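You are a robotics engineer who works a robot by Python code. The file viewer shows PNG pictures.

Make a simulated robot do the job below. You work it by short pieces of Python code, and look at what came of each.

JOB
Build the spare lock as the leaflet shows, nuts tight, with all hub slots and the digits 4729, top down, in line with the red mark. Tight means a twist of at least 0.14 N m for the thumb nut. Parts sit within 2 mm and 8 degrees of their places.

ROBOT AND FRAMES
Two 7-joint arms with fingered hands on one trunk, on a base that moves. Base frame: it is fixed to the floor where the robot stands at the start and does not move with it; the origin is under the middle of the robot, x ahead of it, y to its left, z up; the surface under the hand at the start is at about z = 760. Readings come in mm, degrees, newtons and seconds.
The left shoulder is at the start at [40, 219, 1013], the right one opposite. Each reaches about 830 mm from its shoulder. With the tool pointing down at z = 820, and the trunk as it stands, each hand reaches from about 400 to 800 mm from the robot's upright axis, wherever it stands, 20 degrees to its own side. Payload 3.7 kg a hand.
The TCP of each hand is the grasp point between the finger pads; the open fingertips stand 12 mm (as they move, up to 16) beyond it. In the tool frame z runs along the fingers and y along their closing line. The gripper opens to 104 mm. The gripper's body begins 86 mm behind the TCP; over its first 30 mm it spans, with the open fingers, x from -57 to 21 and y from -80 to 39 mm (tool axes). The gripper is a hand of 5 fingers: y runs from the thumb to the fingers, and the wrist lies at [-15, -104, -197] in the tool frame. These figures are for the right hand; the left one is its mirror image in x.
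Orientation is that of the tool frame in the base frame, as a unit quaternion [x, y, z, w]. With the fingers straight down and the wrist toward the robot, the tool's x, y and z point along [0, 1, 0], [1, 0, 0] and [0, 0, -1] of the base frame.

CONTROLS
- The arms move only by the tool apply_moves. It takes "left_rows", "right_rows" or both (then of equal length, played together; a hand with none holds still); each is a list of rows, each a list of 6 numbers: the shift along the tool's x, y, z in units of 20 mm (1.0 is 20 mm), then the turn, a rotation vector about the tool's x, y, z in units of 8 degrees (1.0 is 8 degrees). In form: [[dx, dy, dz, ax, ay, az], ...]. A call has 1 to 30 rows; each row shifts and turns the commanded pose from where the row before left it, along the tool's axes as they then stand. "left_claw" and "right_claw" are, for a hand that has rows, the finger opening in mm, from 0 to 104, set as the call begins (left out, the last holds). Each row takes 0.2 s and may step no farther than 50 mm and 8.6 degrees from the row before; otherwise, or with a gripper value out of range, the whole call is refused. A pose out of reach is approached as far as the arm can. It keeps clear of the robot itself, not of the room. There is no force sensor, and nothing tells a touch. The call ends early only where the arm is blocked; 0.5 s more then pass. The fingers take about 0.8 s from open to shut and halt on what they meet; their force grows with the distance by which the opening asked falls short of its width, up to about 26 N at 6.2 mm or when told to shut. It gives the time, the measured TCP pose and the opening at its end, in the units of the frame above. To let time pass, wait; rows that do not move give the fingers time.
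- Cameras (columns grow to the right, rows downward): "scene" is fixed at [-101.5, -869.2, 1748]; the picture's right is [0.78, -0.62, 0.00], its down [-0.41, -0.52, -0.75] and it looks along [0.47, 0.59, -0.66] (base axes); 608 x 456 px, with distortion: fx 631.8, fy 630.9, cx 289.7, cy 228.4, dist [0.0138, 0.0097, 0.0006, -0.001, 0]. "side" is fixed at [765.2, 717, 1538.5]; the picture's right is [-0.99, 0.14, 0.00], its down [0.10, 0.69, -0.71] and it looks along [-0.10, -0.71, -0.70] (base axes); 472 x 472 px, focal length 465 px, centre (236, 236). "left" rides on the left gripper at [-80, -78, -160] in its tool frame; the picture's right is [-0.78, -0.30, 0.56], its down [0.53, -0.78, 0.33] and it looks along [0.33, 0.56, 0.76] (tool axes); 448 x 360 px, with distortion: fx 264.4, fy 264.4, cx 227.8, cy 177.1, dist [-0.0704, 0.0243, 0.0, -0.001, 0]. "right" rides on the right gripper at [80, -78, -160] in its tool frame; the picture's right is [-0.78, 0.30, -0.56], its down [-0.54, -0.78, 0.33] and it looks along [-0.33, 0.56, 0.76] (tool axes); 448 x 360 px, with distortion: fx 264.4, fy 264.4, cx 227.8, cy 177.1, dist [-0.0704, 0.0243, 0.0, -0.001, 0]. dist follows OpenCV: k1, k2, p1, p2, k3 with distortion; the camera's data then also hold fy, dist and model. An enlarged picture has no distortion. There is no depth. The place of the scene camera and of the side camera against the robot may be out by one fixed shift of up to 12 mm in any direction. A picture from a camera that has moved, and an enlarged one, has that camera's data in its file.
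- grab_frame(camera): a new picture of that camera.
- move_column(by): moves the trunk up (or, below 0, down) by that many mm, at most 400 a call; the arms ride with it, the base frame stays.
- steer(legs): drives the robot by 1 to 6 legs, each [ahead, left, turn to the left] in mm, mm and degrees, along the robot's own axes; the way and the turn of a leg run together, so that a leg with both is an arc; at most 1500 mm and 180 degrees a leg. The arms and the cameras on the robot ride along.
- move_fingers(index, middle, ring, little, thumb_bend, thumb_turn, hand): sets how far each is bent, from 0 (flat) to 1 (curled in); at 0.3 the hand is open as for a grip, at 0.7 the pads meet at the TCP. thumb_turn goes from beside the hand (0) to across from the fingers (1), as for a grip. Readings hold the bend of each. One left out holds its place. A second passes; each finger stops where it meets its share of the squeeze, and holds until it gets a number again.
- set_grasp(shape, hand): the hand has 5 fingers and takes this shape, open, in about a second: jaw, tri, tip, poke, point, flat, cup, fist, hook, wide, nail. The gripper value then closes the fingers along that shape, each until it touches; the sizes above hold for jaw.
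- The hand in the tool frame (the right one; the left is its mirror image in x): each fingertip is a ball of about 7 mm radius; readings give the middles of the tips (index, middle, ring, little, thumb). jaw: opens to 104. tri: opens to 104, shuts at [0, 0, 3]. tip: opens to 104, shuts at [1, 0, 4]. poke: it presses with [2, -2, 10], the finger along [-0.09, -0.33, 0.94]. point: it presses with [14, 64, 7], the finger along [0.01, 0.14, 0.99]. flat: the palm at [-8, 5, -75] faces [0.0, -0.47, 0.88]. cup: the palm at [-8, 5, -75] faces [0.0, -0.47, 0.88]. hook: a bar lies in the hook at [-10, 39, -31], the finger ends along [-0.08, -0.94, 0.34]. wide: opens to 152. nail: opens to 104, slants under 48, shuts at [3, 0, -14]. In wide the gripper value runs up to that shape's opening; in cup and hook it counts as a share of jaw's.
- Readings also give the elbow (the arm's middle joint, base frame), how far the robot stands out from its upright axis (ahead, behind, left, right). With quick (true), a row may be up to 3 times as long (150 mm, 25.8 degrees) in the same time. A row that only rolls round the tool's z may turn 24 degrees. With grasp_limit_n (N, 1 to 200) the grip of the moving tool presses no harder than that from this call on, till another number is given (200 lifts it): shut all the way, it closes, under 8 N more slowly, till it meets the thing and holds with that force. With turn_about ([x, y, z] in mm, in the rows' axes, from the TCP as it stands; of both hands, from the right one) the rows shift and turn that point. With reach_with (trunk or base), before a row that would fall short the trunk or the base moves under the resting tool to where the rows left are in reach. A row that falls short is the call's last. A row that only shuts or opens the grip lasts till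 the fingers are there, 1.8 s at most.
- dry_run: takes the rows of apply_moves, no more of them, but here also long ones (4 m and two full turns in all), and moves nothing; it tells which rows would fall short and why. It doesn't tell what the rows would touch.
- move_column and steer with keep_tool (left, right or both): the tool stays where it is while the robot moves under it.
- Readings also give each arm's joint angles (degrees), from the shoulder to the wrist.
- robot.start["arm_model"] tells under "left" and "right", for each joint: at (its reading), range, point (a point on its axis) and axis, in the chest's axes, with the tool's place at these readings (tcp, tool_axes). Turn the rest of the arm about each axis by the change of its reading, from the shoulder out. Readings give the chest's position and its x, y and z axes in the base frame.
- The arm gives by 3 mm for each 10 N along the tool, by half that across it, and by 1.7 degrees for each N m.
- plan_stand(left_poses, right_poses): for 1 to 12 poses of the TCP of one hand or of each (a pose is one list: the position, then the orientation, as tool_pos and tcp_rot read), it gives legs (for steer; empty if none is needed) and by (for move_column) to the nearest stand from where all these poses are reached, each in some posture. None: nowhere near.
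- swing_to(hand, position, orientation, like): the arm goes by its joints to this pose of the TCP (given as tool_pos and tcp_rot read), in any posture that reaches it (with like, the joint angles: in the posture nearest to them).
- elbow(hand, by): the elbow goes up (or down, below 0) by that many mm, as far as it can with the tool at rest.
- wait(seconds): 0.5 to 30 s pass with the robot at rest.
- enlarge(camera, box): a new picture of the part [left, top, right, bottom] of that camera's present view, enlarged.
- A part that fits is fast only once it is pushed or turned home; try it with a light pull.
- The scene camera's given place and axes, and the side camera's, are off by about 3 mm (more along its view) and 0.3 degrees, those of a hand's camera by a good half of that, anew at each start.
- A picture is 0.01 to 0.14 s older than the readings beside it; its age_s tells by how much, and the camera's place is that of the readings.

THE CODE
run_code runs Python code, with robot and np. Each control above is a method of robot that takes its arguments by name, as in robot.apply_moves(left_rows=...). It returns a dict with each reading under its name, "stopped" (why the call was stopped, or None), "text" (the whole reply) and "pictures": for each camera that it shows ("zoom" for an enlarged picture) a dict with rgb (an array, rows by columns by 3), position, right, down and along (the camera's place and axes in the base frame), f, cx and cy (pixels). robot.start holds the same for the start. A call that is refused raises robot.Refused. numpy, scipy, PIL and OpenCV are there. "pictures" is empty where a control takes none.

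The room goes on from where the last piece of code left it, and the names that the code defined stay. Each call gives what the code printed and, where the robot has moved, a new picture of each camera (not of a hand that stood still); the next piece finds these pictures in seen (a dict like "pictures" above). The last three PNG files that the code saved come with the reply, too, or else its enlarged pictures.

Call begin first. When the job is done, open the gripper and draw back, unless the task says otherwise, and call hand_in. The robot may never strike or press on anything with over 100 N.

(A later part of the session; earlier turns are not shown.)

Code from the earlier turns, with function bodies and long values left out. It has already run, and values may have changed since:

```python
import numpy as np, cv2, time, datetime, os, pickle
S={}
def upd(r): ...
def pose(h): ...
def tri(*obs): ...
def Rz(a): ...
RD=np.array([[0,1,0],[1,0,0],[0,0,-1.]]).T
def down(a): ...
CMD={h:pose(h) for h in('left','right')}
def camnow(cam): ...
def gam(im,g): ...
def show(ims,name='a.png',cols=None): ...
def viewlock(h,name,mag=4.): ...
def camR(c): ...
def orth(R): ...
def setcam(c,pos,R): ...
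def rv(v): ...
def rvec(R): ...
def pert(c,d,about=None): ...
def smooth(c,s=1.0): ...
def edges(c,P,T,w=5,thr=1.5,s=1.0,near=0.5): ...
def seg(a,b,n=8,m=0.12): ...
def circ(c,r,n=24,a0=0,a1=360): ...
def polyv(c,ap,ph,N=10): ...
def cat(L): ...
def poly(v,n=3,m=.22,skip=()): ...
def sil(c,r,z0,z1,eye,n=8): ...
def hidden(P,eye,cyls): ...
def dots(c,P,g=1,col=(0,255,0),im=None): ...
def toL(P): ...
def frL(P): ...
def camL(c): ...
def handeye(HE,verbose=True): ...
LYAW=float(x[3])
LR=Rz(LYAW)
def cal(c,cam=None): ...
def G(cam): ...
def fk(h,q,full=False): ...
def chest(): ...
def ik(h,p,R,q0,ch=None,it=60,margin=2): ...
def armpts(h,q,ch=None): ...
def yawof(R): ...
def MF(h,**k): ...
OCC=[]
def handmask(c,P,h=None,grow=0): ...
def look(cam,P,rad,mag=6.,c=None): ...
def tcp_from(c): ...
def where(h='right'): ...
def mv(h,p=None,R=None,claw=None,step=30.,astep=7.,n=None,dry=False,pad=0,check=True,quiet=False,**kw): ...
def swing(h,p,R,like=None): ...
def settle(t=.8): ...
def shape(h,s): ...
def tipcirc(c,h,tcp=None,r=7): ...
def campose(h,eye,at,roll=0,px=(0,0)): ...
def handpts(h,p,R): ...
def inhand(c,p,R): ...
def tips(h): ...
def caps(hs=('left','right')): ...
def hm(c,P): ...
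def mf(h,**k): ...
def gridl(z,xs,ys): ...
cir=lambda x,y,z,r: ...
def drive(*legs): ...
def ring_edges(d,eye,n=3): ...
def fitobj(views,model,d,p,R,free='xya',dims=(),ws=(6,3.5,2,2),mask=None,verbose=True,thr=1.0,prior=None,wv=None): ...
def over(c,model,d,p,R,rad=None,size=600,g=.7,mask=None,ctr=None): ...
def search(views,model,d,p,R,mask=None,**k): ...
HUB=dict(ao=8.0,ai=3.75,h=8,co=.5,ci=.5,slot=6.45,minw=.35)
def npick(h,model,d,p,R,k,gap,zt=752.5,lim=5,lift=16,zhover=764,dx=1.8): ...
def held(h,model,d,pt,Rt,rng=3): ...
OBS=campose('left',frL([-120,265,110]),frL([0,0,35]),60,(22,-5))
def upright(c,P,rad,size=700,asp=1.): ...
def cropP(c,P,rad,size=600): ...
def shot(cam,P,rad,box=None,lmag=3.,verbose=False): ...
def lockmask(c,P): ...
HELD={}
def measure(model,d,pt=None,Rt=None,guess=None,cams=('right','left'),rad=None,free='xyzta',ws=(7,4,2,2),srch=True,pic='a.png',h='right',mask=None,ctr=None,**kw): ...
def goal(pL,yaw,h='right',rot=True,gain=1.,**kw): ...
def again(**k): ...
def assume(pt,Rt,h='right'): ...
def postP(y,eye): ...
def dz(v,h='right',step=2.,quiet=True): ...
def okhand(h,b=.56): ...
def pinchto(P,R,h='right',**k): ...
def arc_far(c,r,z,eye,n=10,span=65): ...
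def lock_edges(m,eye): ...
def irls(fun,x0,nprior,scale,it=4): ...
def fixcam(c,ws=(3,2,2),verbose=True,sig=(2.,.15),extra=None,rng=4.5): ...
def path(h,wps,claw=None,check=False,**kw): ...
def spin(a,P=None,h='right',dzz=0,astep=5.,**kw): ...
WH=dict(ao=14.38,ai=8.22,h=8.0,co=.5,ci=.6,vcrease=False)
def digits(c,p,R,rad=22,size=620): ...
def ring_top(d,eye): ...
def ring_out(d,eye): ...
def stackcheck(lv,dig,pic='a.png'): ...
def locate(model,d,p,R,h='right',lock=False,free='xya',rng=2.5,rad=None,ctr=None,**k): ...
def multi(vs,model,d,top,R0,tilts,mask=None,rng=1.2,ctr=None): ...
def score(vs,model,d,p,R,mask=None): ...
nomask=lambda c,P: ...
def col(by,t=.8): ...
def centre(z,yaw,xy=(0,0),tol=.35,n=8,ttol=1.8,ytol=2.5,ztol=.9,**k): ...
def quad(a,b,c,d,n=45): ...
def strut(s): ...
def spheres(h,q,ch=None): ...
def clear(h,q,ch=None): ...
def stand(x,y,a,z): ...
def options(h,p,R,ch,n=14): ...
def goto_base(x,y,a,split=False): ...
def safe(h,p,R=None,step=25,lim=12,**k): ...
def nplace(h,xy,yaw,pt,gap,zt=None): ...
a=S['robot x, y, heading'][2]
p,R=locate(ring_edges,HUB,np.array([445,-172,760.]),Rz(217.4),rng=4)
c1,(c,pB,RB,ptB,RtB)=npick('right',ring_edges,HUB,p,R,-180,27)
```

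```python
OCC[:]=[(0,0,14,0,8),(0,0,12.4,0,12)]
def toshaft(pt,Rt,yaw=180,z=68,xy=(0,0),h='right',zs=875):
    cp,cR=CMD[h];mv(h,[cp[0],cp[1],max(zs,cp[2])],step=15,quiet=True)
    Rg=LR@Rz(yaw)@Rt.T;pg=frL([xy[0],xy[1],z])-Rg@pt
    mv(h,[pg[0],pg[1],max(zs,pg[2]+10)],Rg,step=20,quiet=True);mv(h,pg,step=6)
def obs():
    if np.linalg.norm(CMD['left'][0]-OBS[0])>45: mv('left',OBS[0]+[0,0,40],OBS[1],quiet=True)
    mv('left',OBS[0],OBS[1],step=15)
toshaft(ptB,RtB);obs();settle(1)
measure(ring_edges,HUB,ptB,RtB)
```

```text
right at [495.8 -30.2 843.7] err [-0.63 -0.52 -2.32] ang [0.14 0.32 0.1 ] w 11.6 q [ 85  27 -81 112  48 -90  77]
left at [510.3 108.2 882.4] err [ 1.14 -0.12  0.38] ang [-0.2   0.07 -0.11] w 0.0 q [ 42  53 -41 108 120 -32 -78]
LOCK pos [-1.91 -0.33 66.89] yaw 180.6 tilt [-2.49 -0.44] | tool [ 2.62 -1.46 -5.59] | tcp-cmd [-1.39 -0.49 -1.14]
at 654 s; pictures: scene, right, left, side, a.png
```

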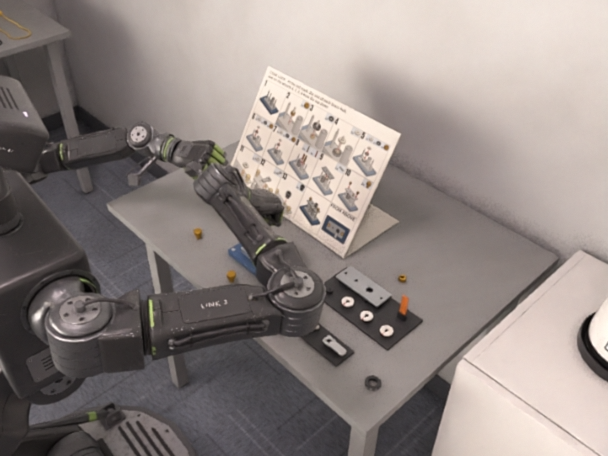

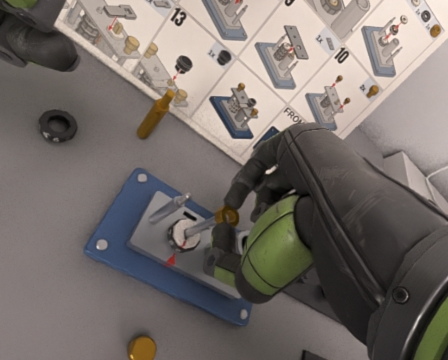

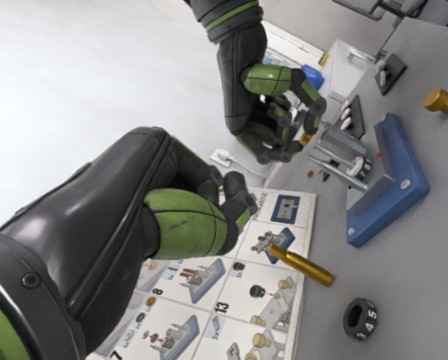

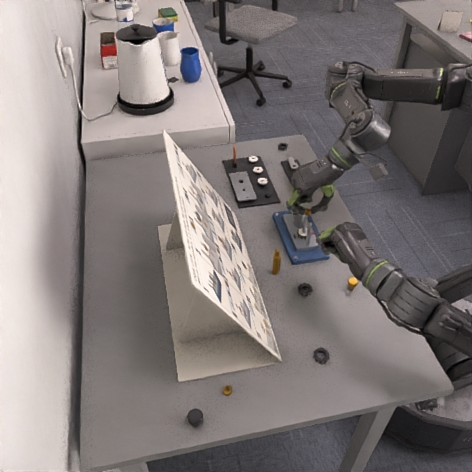

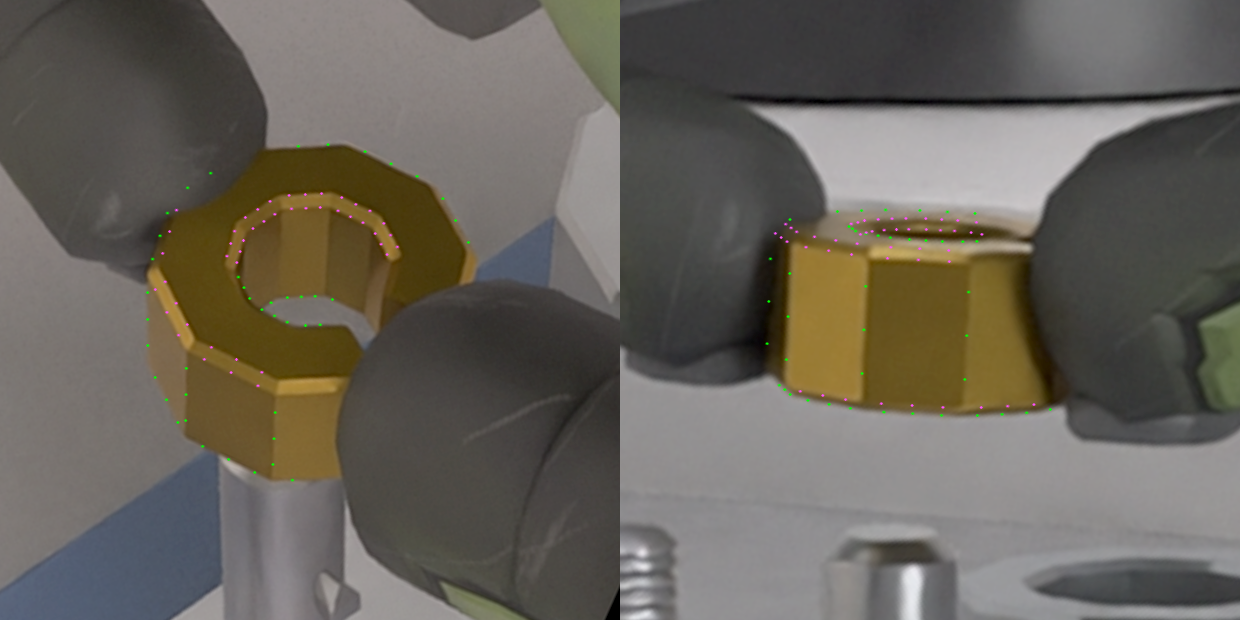

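```python
ok=centre(61.3,180);print(ok)
```

```text
LOCK pos [-0.69  0.19 61.6 ] yaw 180.2 tilt [-0.31 -0.06] | tool [ 2.68 -1.46 -5.62] | tcp-cmd [-2.07 -0.42 -0.87]
LOCK pos [ 0.12  0.07 61.43] yaw 180.3 tilt [-0.09 -0.08] | tool [ 2.66 -1.43 -5.59] | tcp-cmd [-1.74 -0.37 -0.72]
True
at 657 s; pictures: scene, right, side, a.png
```

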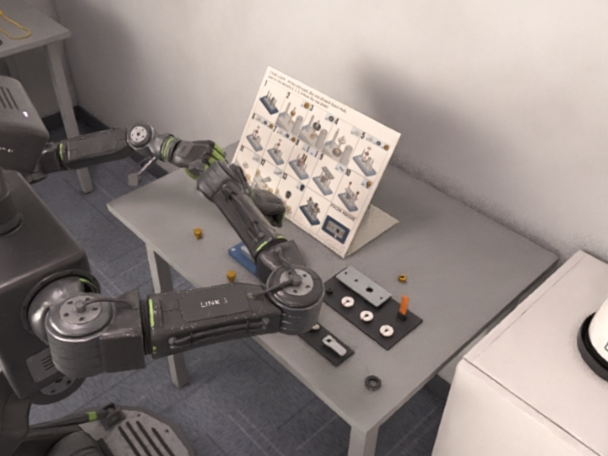

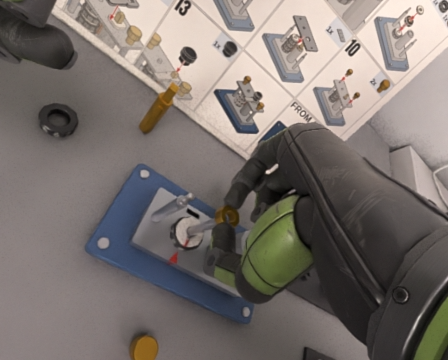

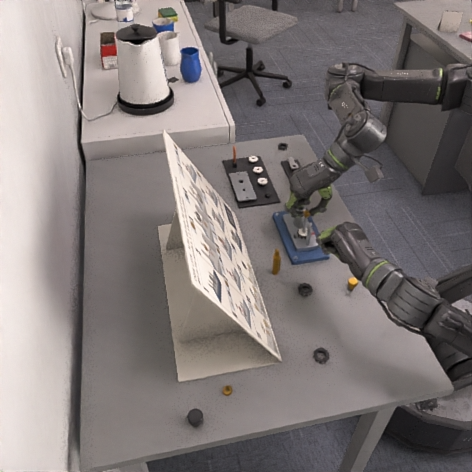

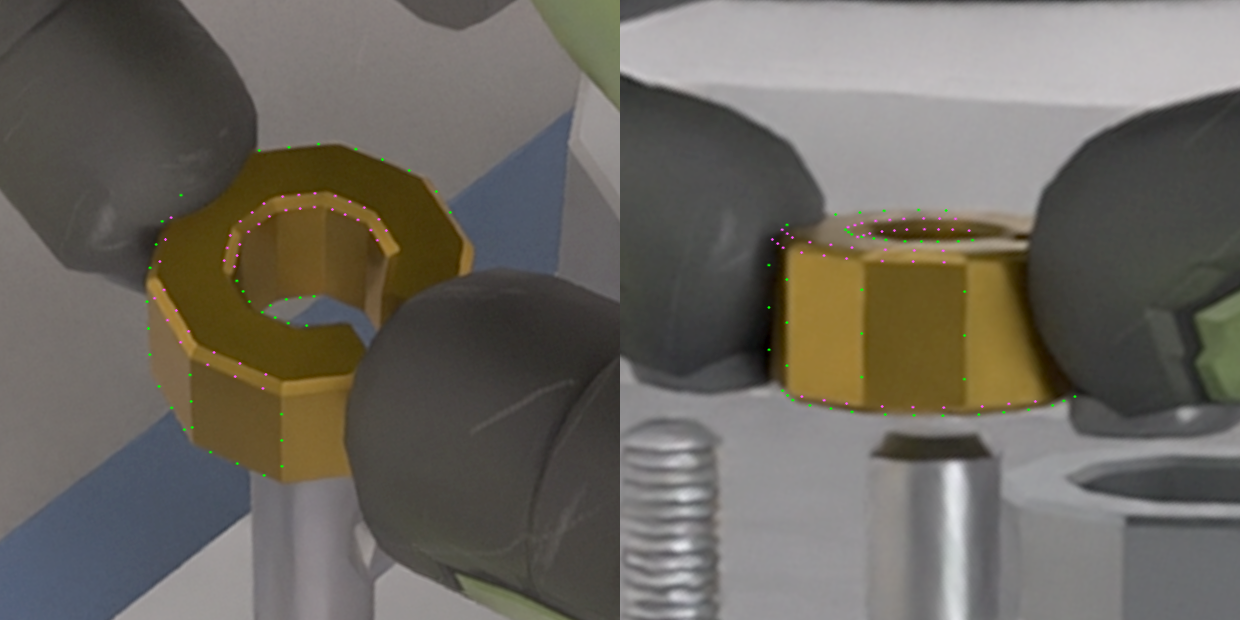

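```python
def lower(steps,tol=.8,**k):
    k.setdefault('srch',False)
    for s in steps:
        pt0=HELD['pt'].copy();Rt0=HELD['Rt'].copy();col(-s);again(**k)
        dd=np.linalg.norm(HELD['pt']-pt0);da=np.linalg.norm(rvec(HELD['Rt']@Rt0.T))
        if dd>tol or da>4: print('SHIFTED',HELD['pt']-pt0,da);return False
    return True
lower([5,7,7])
```

```text
col -5 chest [1.2, 2.1, 1013.2]
LOCK pos [ 0.59 -0.15 56.67] yaw 181.3 tilt [0.12 0.24] | tool [ 2.41 -1.29 -5.2 ] | tcp-cmd [-1.43 -0.31 -0.09]
col -7 chest [1.3, 2.2, 1008.5]
LOCK pos [ 0.25 -0.41 49.55] yaw 180.2 tilt [-0.1   0.07] | tool [ 2.58 -1.52 -5.56] | tcp-cmd [-1.49 -0.76 -0.55]
col -7 chest [0.9, 2.8, 1003.0]
LOCK pos [ 0.28 -0.28 42.43] yaw 180.2 tilt [0.03 0.1 ] | tool [ 2.57 -1.51 -5.54] | tcp-cmd [-1.48 -0.61 -0.66]
at 661 s; pictures: scene, right, left, side, a.png
```

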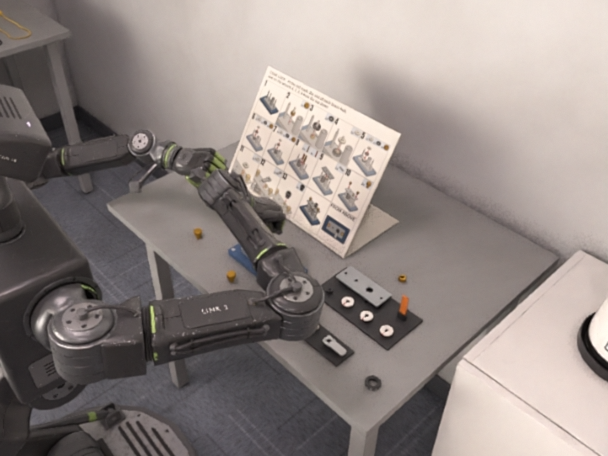

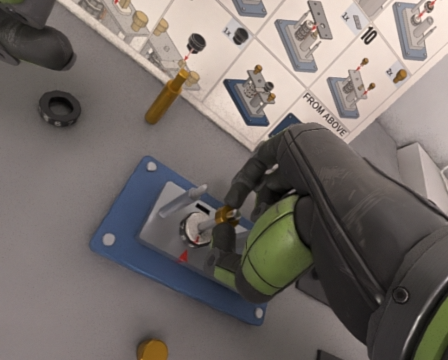

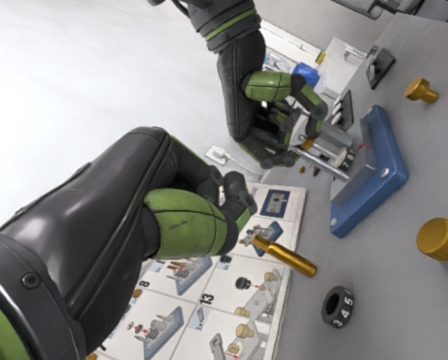

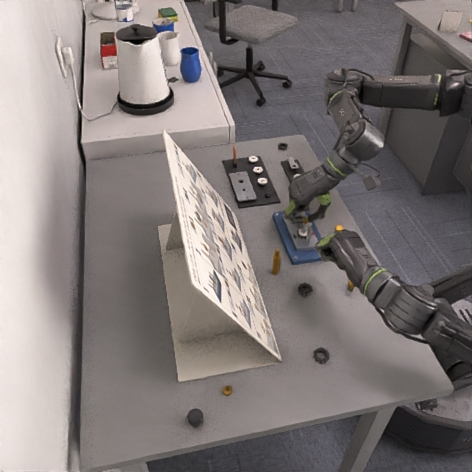

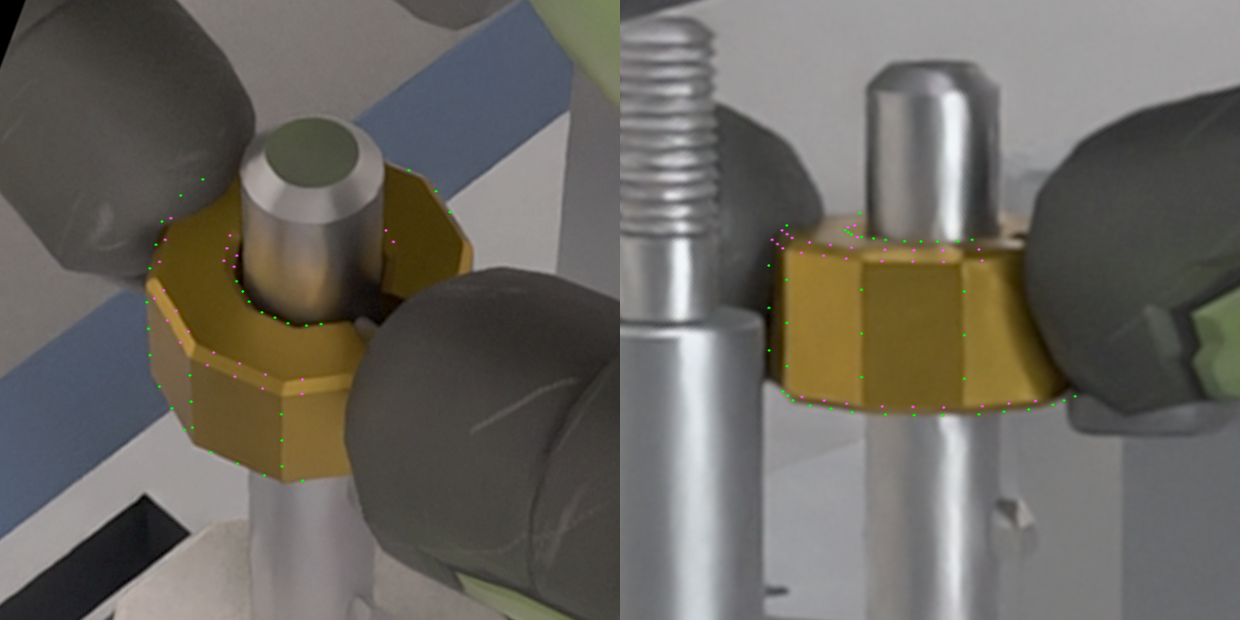

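```python
if lower([5]):
    mv('right',claw=27,grasp_limit_n=200,quiet=True);settle(1.);tips('right')
    col(1020-S['chest position'][2]+0)
    dz(12,step=6);settle()
    p,R=measure(ring_edges,HUB,guess=(frL([0,0,12.4]),LR@Rz(180)),free='xyza',srch=False,ws=(9,6,4,2,2))
```

```text
col -5 chest [0.5, 2.6, 992.8]
LOCK pos [ 0.21  0.18 37.35] yaw 180.3 tilt [ 0.18 -0.06] | tool [ 2.53 -1.52 -5.49] | tcp-cmd [-1.58 -0.12 -0.69]
w 27.9 index [2.7, 20.5, -14.4] thumb [2.5, -22.5, -14.6] bend [0.71, 0.93, 0.95, 0.96, 0.5, 1.0]
col 27.200000000000045 chest [0.4, 3.6, 1021.7]
LOCK pos [-0.09  0.03 11.98] yaw 179.1 tilt [0. 0.] | tool [ 3.76 -3.16 58.01] | tcp-cmd [-1.7  -0.05 -1.73]
at 669 s; pictures: scene, right, left, side, a.png
```

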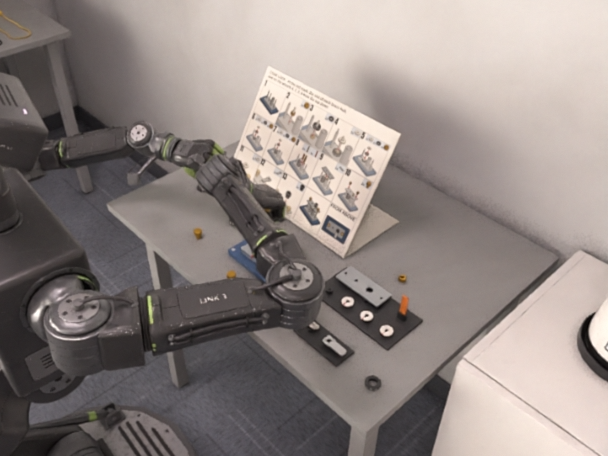

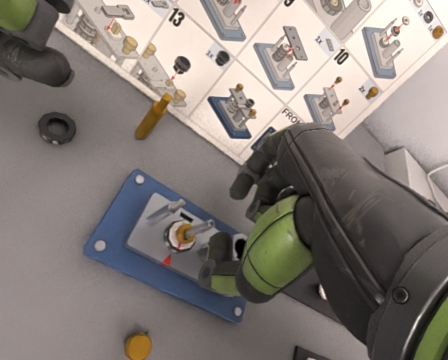

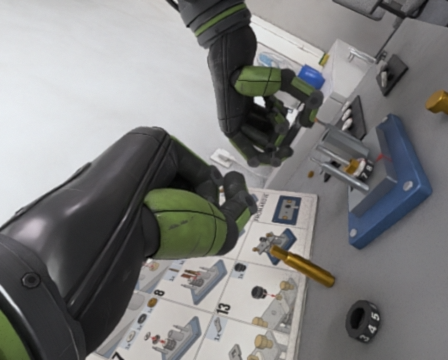

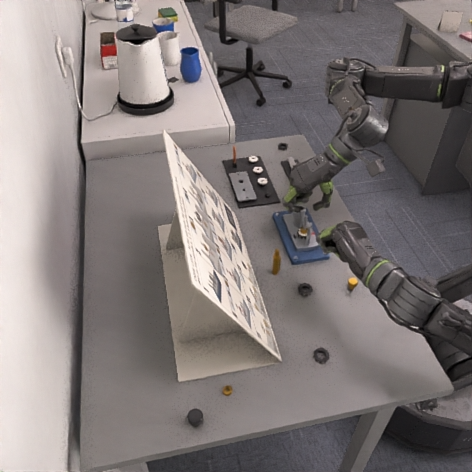

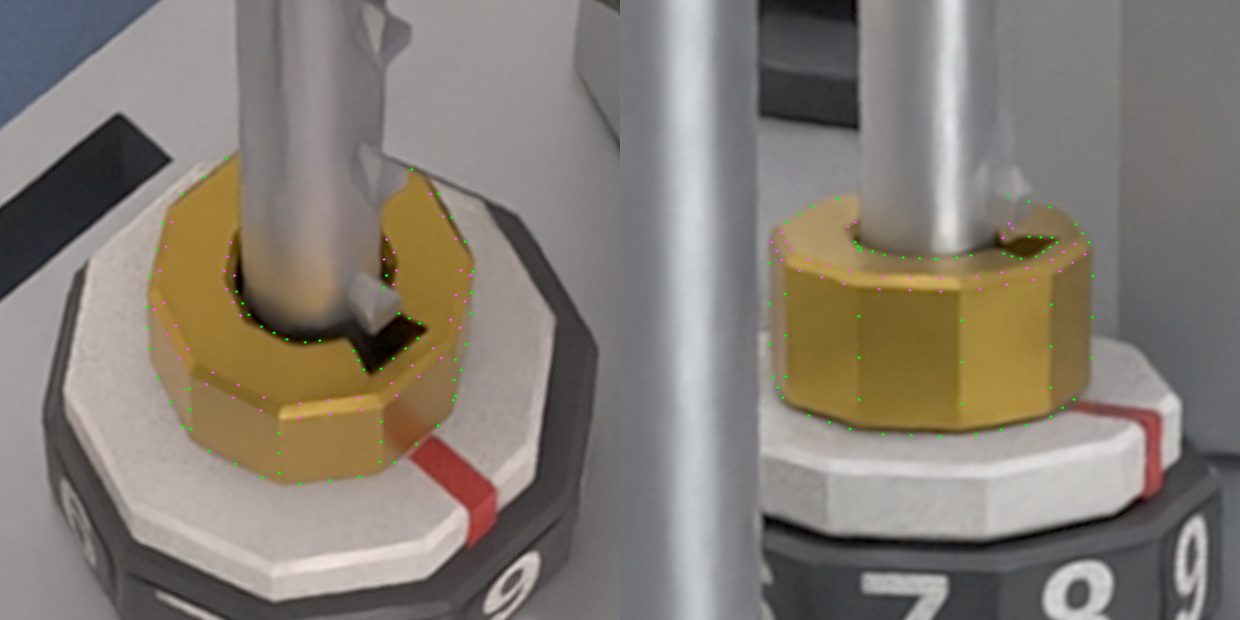

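```python
OCC[:]=[(0,0,14,0,8),(0,0,12.4,0,12),(0,0,7.9,0,20.3)]
mv('right',CMD['right'][0]*[1,1,0]+[0,0,880],step=15,quiet=True)
mv('right',[456,-424,860],down(69),claw=39,step=30,grasp_limit_n=200);mv('right',[456,-424,785],step=20);settle()
c=look('right',[456,-424,764],26)
p,R=search([c],ring_edges,WH,np.array([456,-424,760.]),Rz(141),rng=10,step=.7,yaws=np.arange(-16,17,4.));p,R,_=fitobj([c],ring_edges,WH,p,R,'xya')
show(digits(c,p,R))
```

```text
right at [ 457.1 -425.2  857.9] err [ 1.1 -1.2 -2.1] ang [0.36 0.05 0.02] w 40.0 q [ 73  75 -62  78 117 -85 -66]
right at [ 455.6 -425.2  783.5] err [-0.4 -1.2 -1.5] ang [ 0.36  0.05 -0.2 ] w 40.0 q [ 63  74 -63  77 118 -76 -72]
p [ 455.41 -423.15  760.  ] yaw 141.6 tilt [0. 0.] {} med 0.40 n [108] in 0.73 sd [0.02 0.02 0.43]
at 676 s; pictures: scene, right, side, a.png
```

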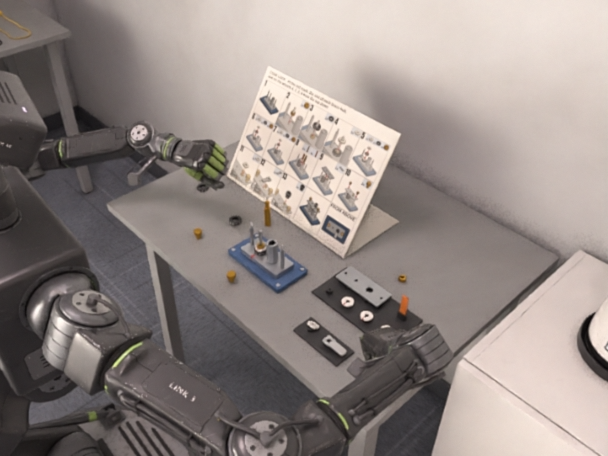

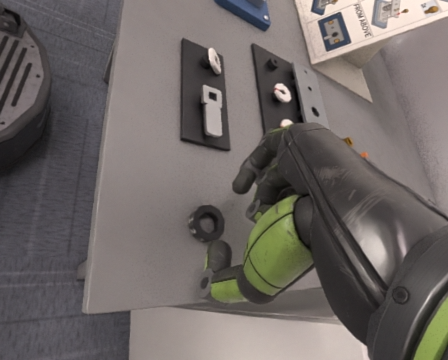

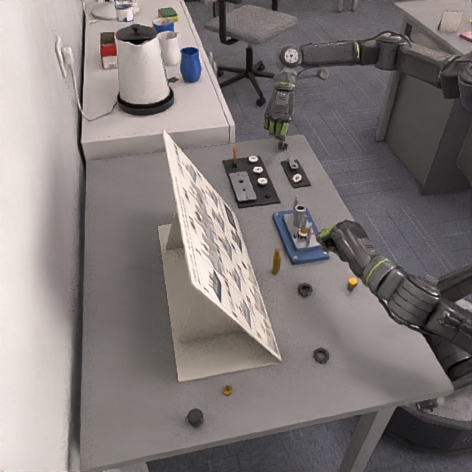

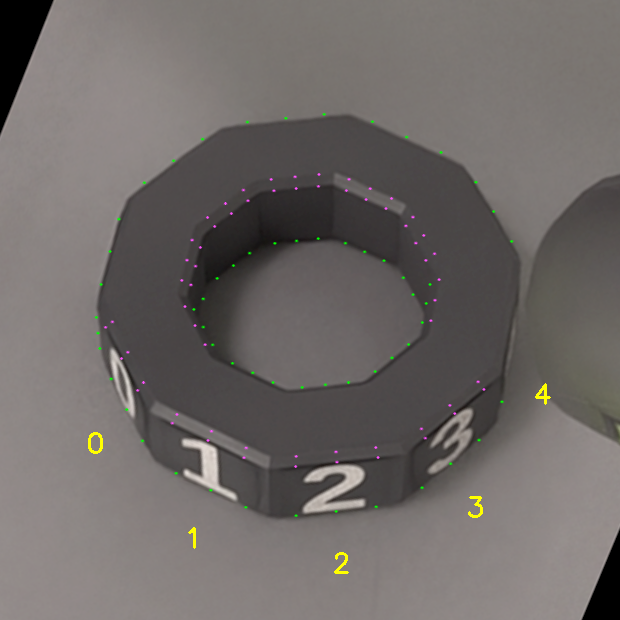

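```python
c1,(c,pW,RW,ptW,RtW)=npick('right',ring_edges,WH,p,R,-72,39,dx=3.3)
im=digits(c,pW,RW);show(im,'b.png')
assert S['right_width']>20
mv('right',CMD['right'][0]*[1,1,0]+[0,0,850],step=15,quiet=True)
toshaft(ptW,RtW,yaw=108,z=66);obs();settle(1)
measure(ring_edges,WH,ptW,RtW);tips('right')
```

```text
p [ 455.88 -423.17  759.65] yaw 141.7 tilt [0. 0.] {} med 0.43 n [109] in 0.72 sd [0.13 0.07 0.22 0.46]
off [ -0.16   1.19 -16.49]
right at [ 457.5 -423.7  753.8] err [-1.02 -1.06  1.3 ] ang [ 0.27  0.19 -0.07] w 40.4 q [ 60  73 -64  76 118 -73 -75]
w 40.5 index [0.9, 26.8, -14.0] thumb [1.9, -28.5, -14.2] bend [0.65, 0.93, 0.95, 0.96, 0.43, 1.0]
w 23.4 index [2.6, 17.5, -13.6] thumb [3.1, -21.3, -15.3] bend [0.72, 0.98, 1.0, 1.0, 0.5, 1.0]
w 23.0 index [2.7, 19.0, -13.1] thumb [3.1, -21.3, -15.3] bend [0.72, 1.0, 1.0, 1.0, 0.5, 1.0]
p [ 456.14 -423.43  773.55] yaw 141.8 tilt [-0.1  0.1] {} med 0.35 n [99] in 0.77 sd [0.15 0.08 0.22 0.22 0.2  0.4 ]
in tool: origin [ 2.17 -0.89 -5.42] axis tilt [-0.41 -0.29] yaw vs tool 72.1
right at [494.8 -27.9 843.8] err [-2.16  0.31 -0.2 ] ang [ 0.17 -0.24  0.19] w 23.1 q [ 81  34 -76 107  66 -68  33]
left at [508.9 108.7 880.5] err [-0.26  0.38 -1.52] ang [-0.21  0.17 -0.15] w 0.0 q [ 41  53 -42 107 122 -31 -80]
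LOCK pos [-1.24 -1.21 66.04] yaw 108.6 tilt [-1.51 -0.  ] | tool [ 1.8  -0.98 -5.23] | tcp-cmd [-1.31 -0.95  0.24]
w 23.1 index [3.1, 17.7, -14.0] thumb [1.6, -21.3, -14.1] bend [0.72, 1.0, 1.0, 1.0, 0.5, 1.0]
at 694 s; pictures: scene, right, left, side, b.png, a.png
```

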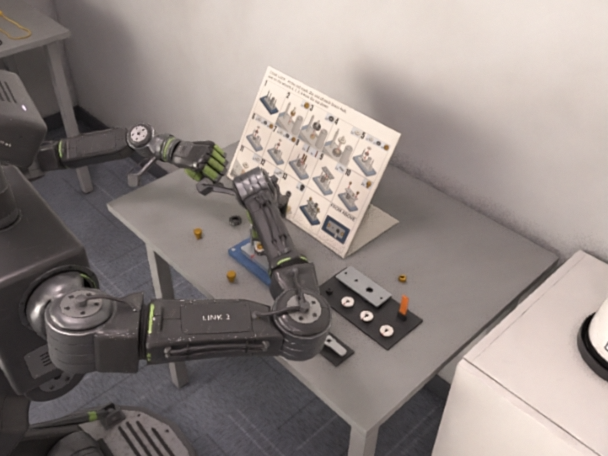

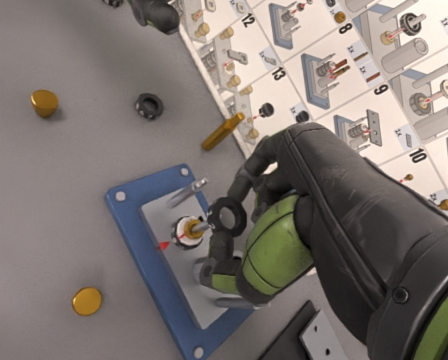

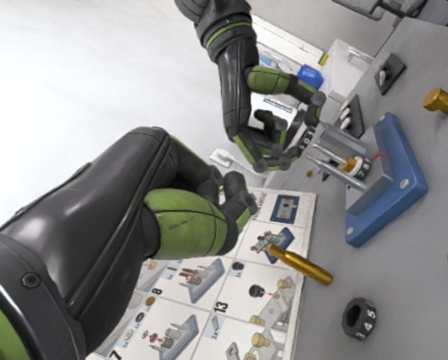

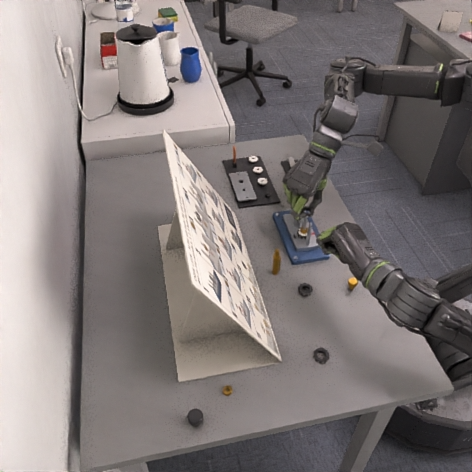

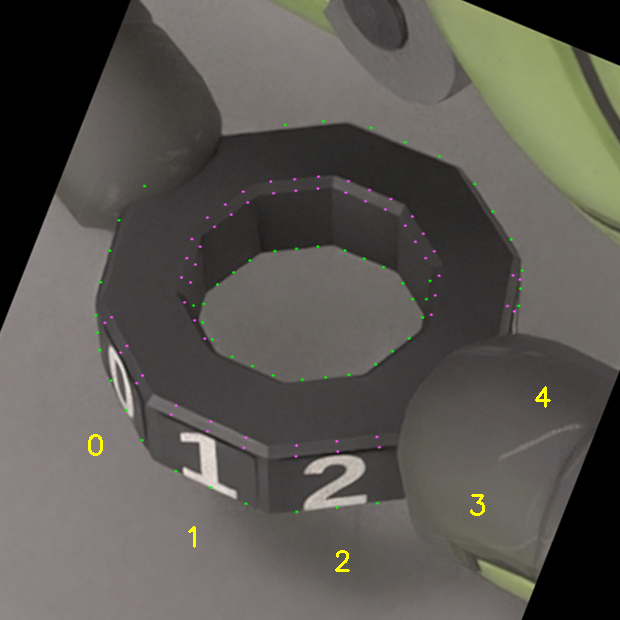

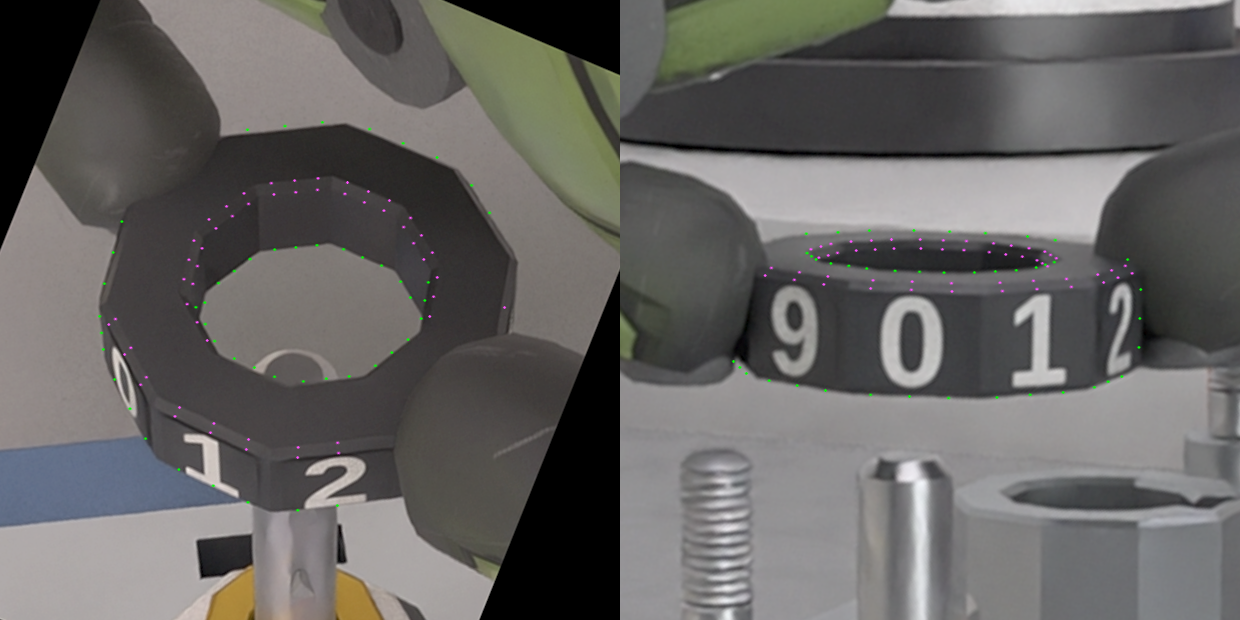

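```python
def goalR(pL,Rg,h='right',**kw):
    p,R=HELD['p'],HELD['R'];pg=frL(pL);D=Rg@R.T;cp,cR=CMD[h];tp=HELD['tp'];newtp=pg+D@(tp-p)
    r=mv(h,cp+(newtp-tp),D@cR,**kw);HELD.update(p=pg,R=Rg,tp=newtp,tR=D@HELD['tR']);return r
ty=down(LYAW+36)[:,1];tx=down(LYAW+36)[:,0]
Rtilt=rv(ty*5)
if (Rtilt@[0,0,1.])@tx>0:Rtilt=rv(-ty*5)
RgW=Rtilt@LR@Rz(108);print(RgW[:,2],tx)
goalR([0,0,63],RgW,step=3);goalR([0,0,45],RgW,step=3);settle(1);again(srch=False);tips('right');print(S['right_fingertips'])
vs=[look(k,frL([0,0,62]),35,4) for k in('right','left')]
show([upright(v,frL([0,0,62]),35,700) for v in vs],'b.png')
```

```text
[ 0.06 -0.07  1.  ] [-0.65  0.76  0.  ]
right at [496.9 -27.1 840.7] err [-0.77 -0.51 -0.09] ang [ 0.13 -0.1  -0.22] w 23.1 q [ 79  34 -74 103  71 -67  32]
right at [497.1 -26.5 821.8] err [-0.57  0.09 -0.99] ang [ 0.02 -0.05 -0.22] w 23.1 q [ 77  34 -75 103  69 -65  32]
LOCK pos [ 0.06  0.79 44.87] yaw 108.2 tilt [ 2.97 -3.98] | tool [ 1.89 -1.06 -5.37] | tcp-cmd [-1.19 -0.18 -0.04]
w 23.1 index [3.1, 17.7, -14.0] thumb [1.6, -21.3, -14.1] bend [0.72, 1.0, 1.0, 1.0, 0.5, 1.0]
[[3.1, 17.7, -14.0], [-9.2, -3.5, -57.5], [-24.1, -4.9, -64.4], [-37.5, -6.3, -68.7], [1.6, -21.3, -14.1]]
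at 697 s; pictures: scene, right, side, a.png, b.png
```

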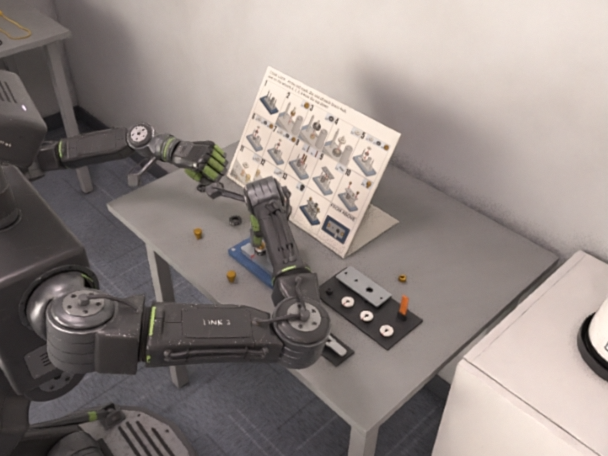

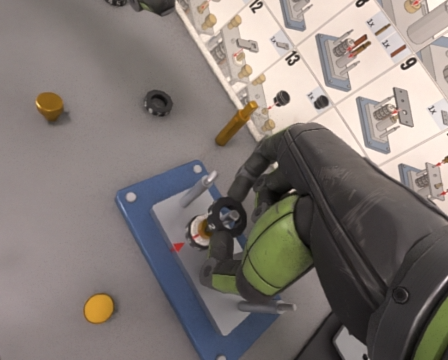

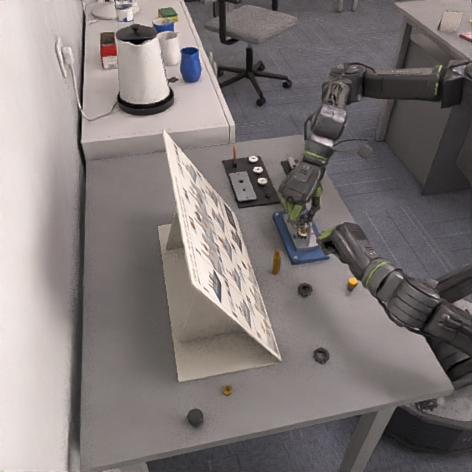

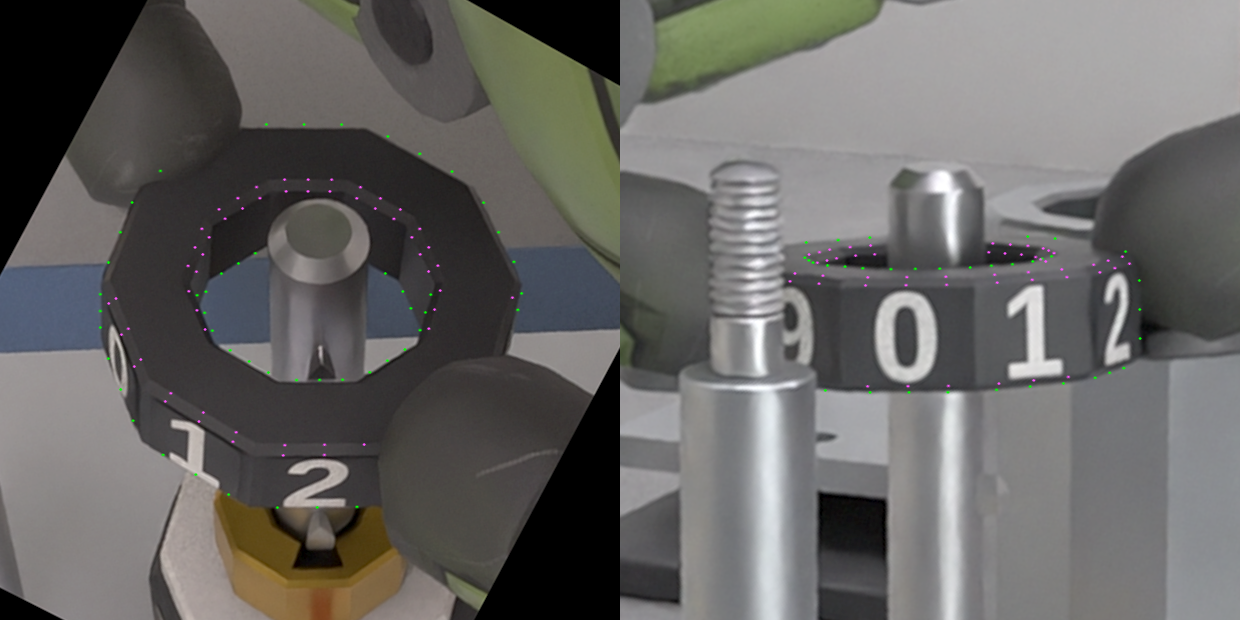

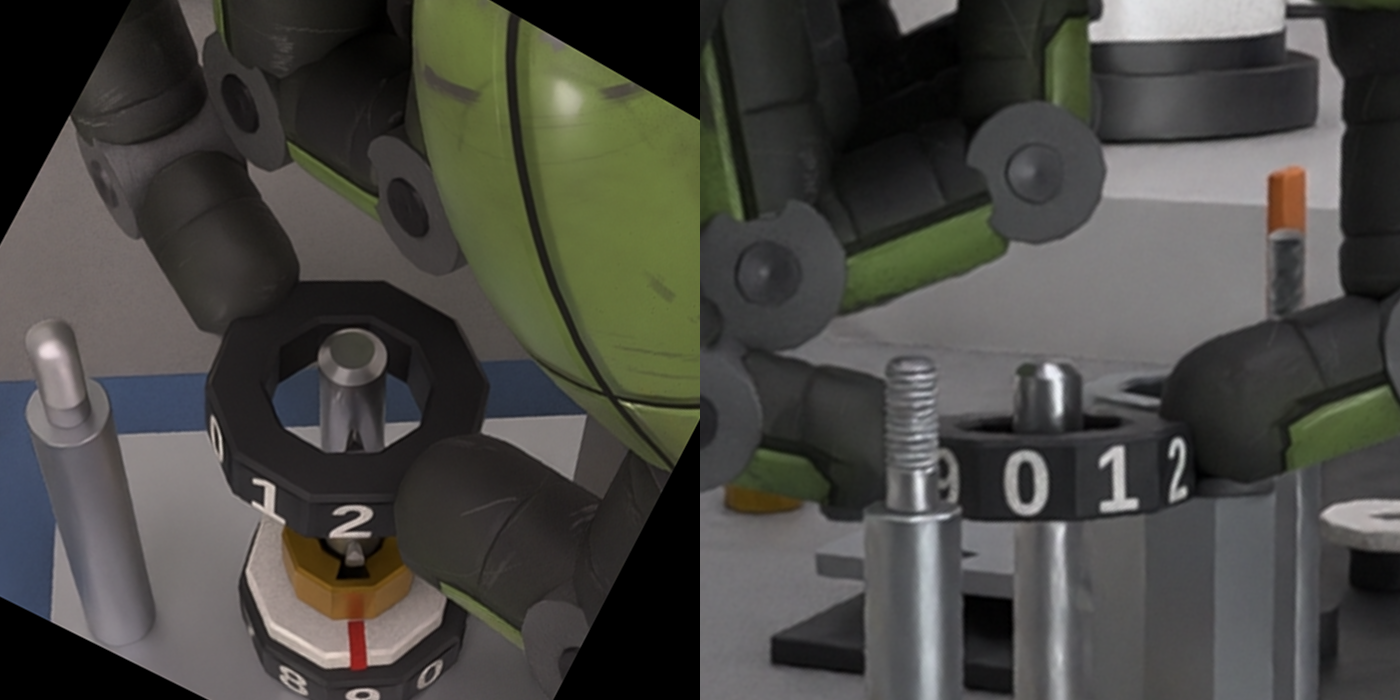

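```python
u0,u1=[upright(v,frL([0,0,62]),35,700) for v in vs]
tp,tR=tcp_from(vs[0])
def T_(P):return tR.T@(P-tp)
Pj,e=tri((u0,(403,207)),(u1,(337,172)));Ps,e2=tri((u0,(352,352)),(u1,(348,368)))
Pk,e3=tri((u0,(237,96)),(u1,(68,272)))
print(T_(Pj),e,T_(Ps),e2,T_(Pk),e3,toL(Ps),toL(Pj)-toL(Ps),(LR.T@tx),(Pj-Ps)@tx,(Pj-Ps)@ty)
```

```text
[ -0.59  -2.79 -39.93] [0.23, 0.23] [  3.3   -2.45 -20.31] [0.27, 0.27] [ -1.89  24.81 -31.03] [0.4, 0.4] [ 0.61 -0.31 60.22] [ 3.41 -4.9  19.09] [-0.59  0.81  0.  ] -5.969155076449486 -0.11791860236532811
at 697 s; pictures: none, as the robot has not moved
```

```python
Rtilt=rv(rvec(Rtilt)*.8);RgW=Rtilt@LR@Rz(107.5)
goalR([0,0,31],RgW,step=2);settle(.9);again(srch=False);tips('right')
goalR([0,0,23],RgW,step=2);settle(.9);again(srch=False);tips('right')
vs=[look(k,frL([0,0,48]),35,4) for k in('right','left')]
show([upright(v,frL([0,0,48]),35,700) for v in vs],'b.png')
```

```text
right at [496.6 -27.8 807.4] err [-1.12 -0.33 -1.54] ang [ 0.13 -0.13 -0.07] w 23.1 q [ 76  34 -76 104  66 -64  32]
LOCK pos [ 0.21 -0.5  30.06] yaw 107.4 tilt [ 2.23 -3.36] | tool [ 1.87 -1.05 -5.35] | tcp-cmd [-0.96 -0.64 -0.96]
w 23.1 index [3.1, 17.7, -14.0] thumb [1.6, -21.3, -14.1] bend [0.72, 1.0, 1.0, 1.0, 0.5, 1.0]
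right at [495.9 -27.4 800.1] err [-1.57 -0.4  -1.78] ang [-0.15  0.22 -0.05] w 23.1 q [ 75  34 -76 103  66 -64  32]
LOCK pos [-0.57  1.   22.24] yaw 105.0 tilt [ 2.45 -3.42] | tool [ 2.37 -1.13 -5.33] | tcp-cmd [-1.26 -0.05 -1.76]
w 23.1 index [3.1, 17.7, -14.0] thumb [2.8, -20.5, -14.0] bend [0.72, 1.0, 1.0, 1.0, 0.5, 1.0]
at 702 s; pictures: scene, right, side, a.png, b.png
```

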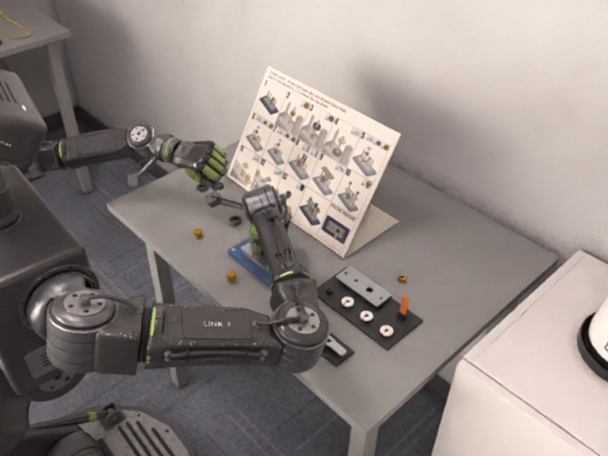

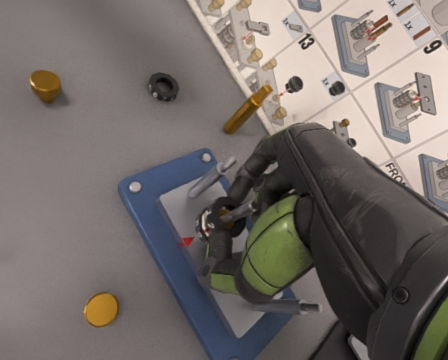

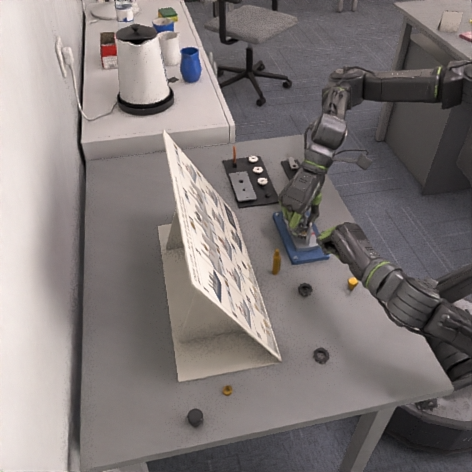

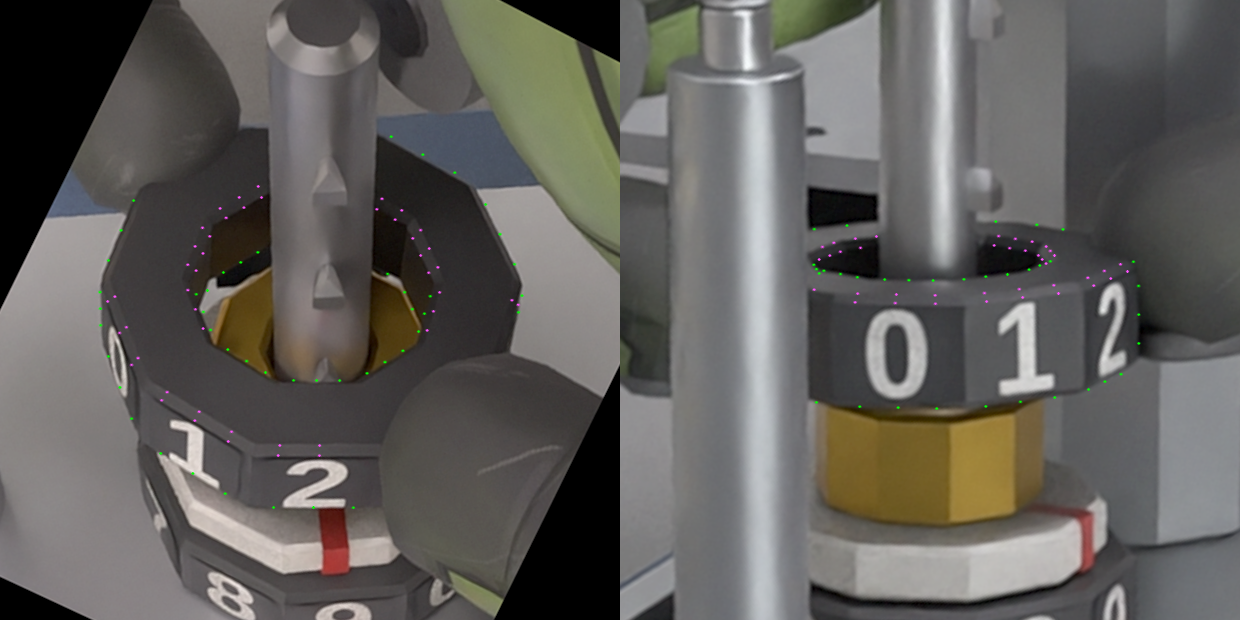

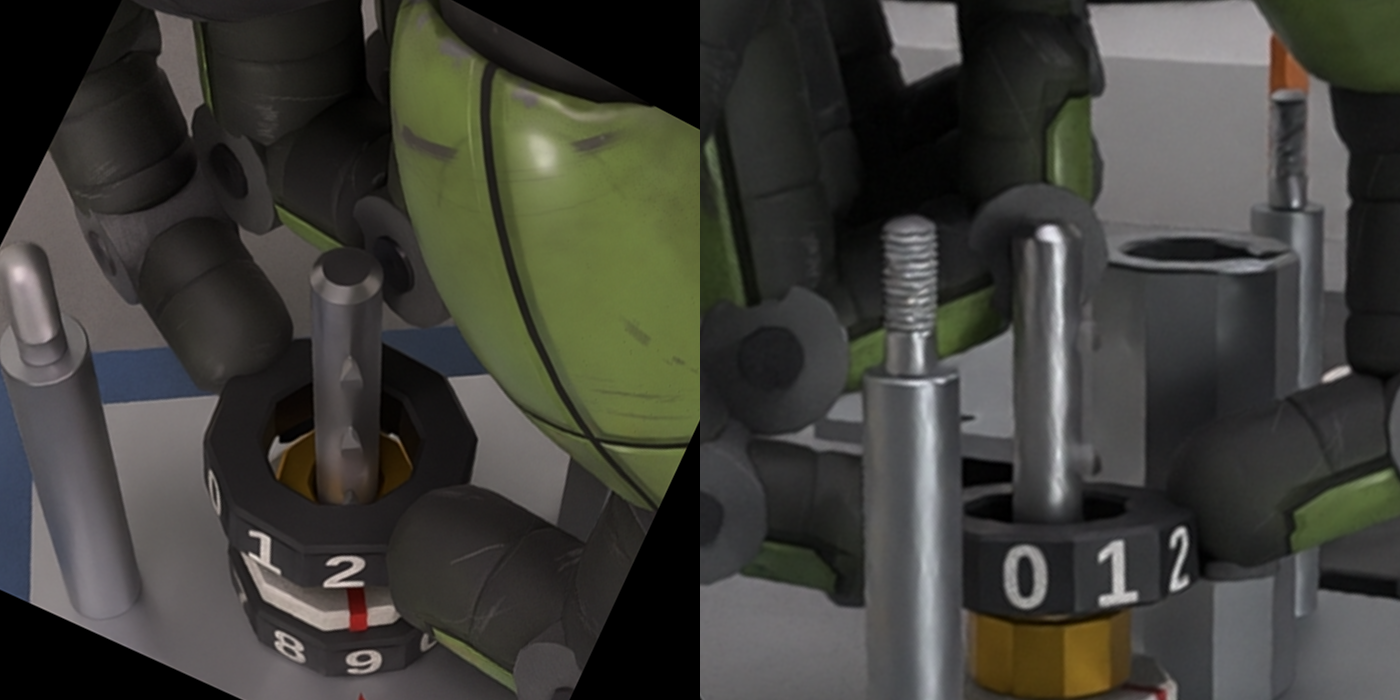

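```python
def centreR(z,Rg,xy=(0,0),tol=.35,n=8,atol=1.6,ztol=.9,**k):
    k.setdefault('srch',False)
    for i in range(n+1):
        e=toL(HELD['p']);a=np.linalg.norm(rvec(HELD['R']@Rg.T));d=np.array(xy)-e[:2]
        if np.linalg.norm(d)<tol and a<atol and abs(e[2]-z)<ztol:return True
        if i==n:return False
        g=1 if np.linalg.norm(d)>1.5 else .65
        goalR([*(e[:2]+g*d),z],Rg if a>atol*.8 else HELD['R'],step=2,quiet=True);settle(.8);again(**k)
ok=centreR(22.5,RgW,tol=.4);print(ok)
if ok: print(lower([3,3],tol=.7))
```

```text
LOCK pos [ 0.19  0.03 23.25] yaw 107.4 tilt [ 1.96 -3.61] | tool [ 2.49 -1.13 -5.24] | tcp-cmd [-0.77 -0.4  -0.94]
True
col -3 chest [1.5, 2.3, 1022.3]
LOCK pos [ 0.31 -0.25 19.9 ] yaw 110.0 tilt [ 2.   -3.78] | tool [ 1.95 -1.1  -5.11] | tcp-cmd [-1.   -0.29 -1.1 ]
col -3 chest [1.4, 2.3, 1022.3]
LOCK pos [ 0.19 -0.08 17.62] yaw 108.1 tilt [ 3.25 -3.44] | tool [ 2.03 -0.98 -5.43] | tcp-cmd [-1.2  -0.26 -0.72]
True
at 706 s; pictures: scene, right, left, side, a.png
```

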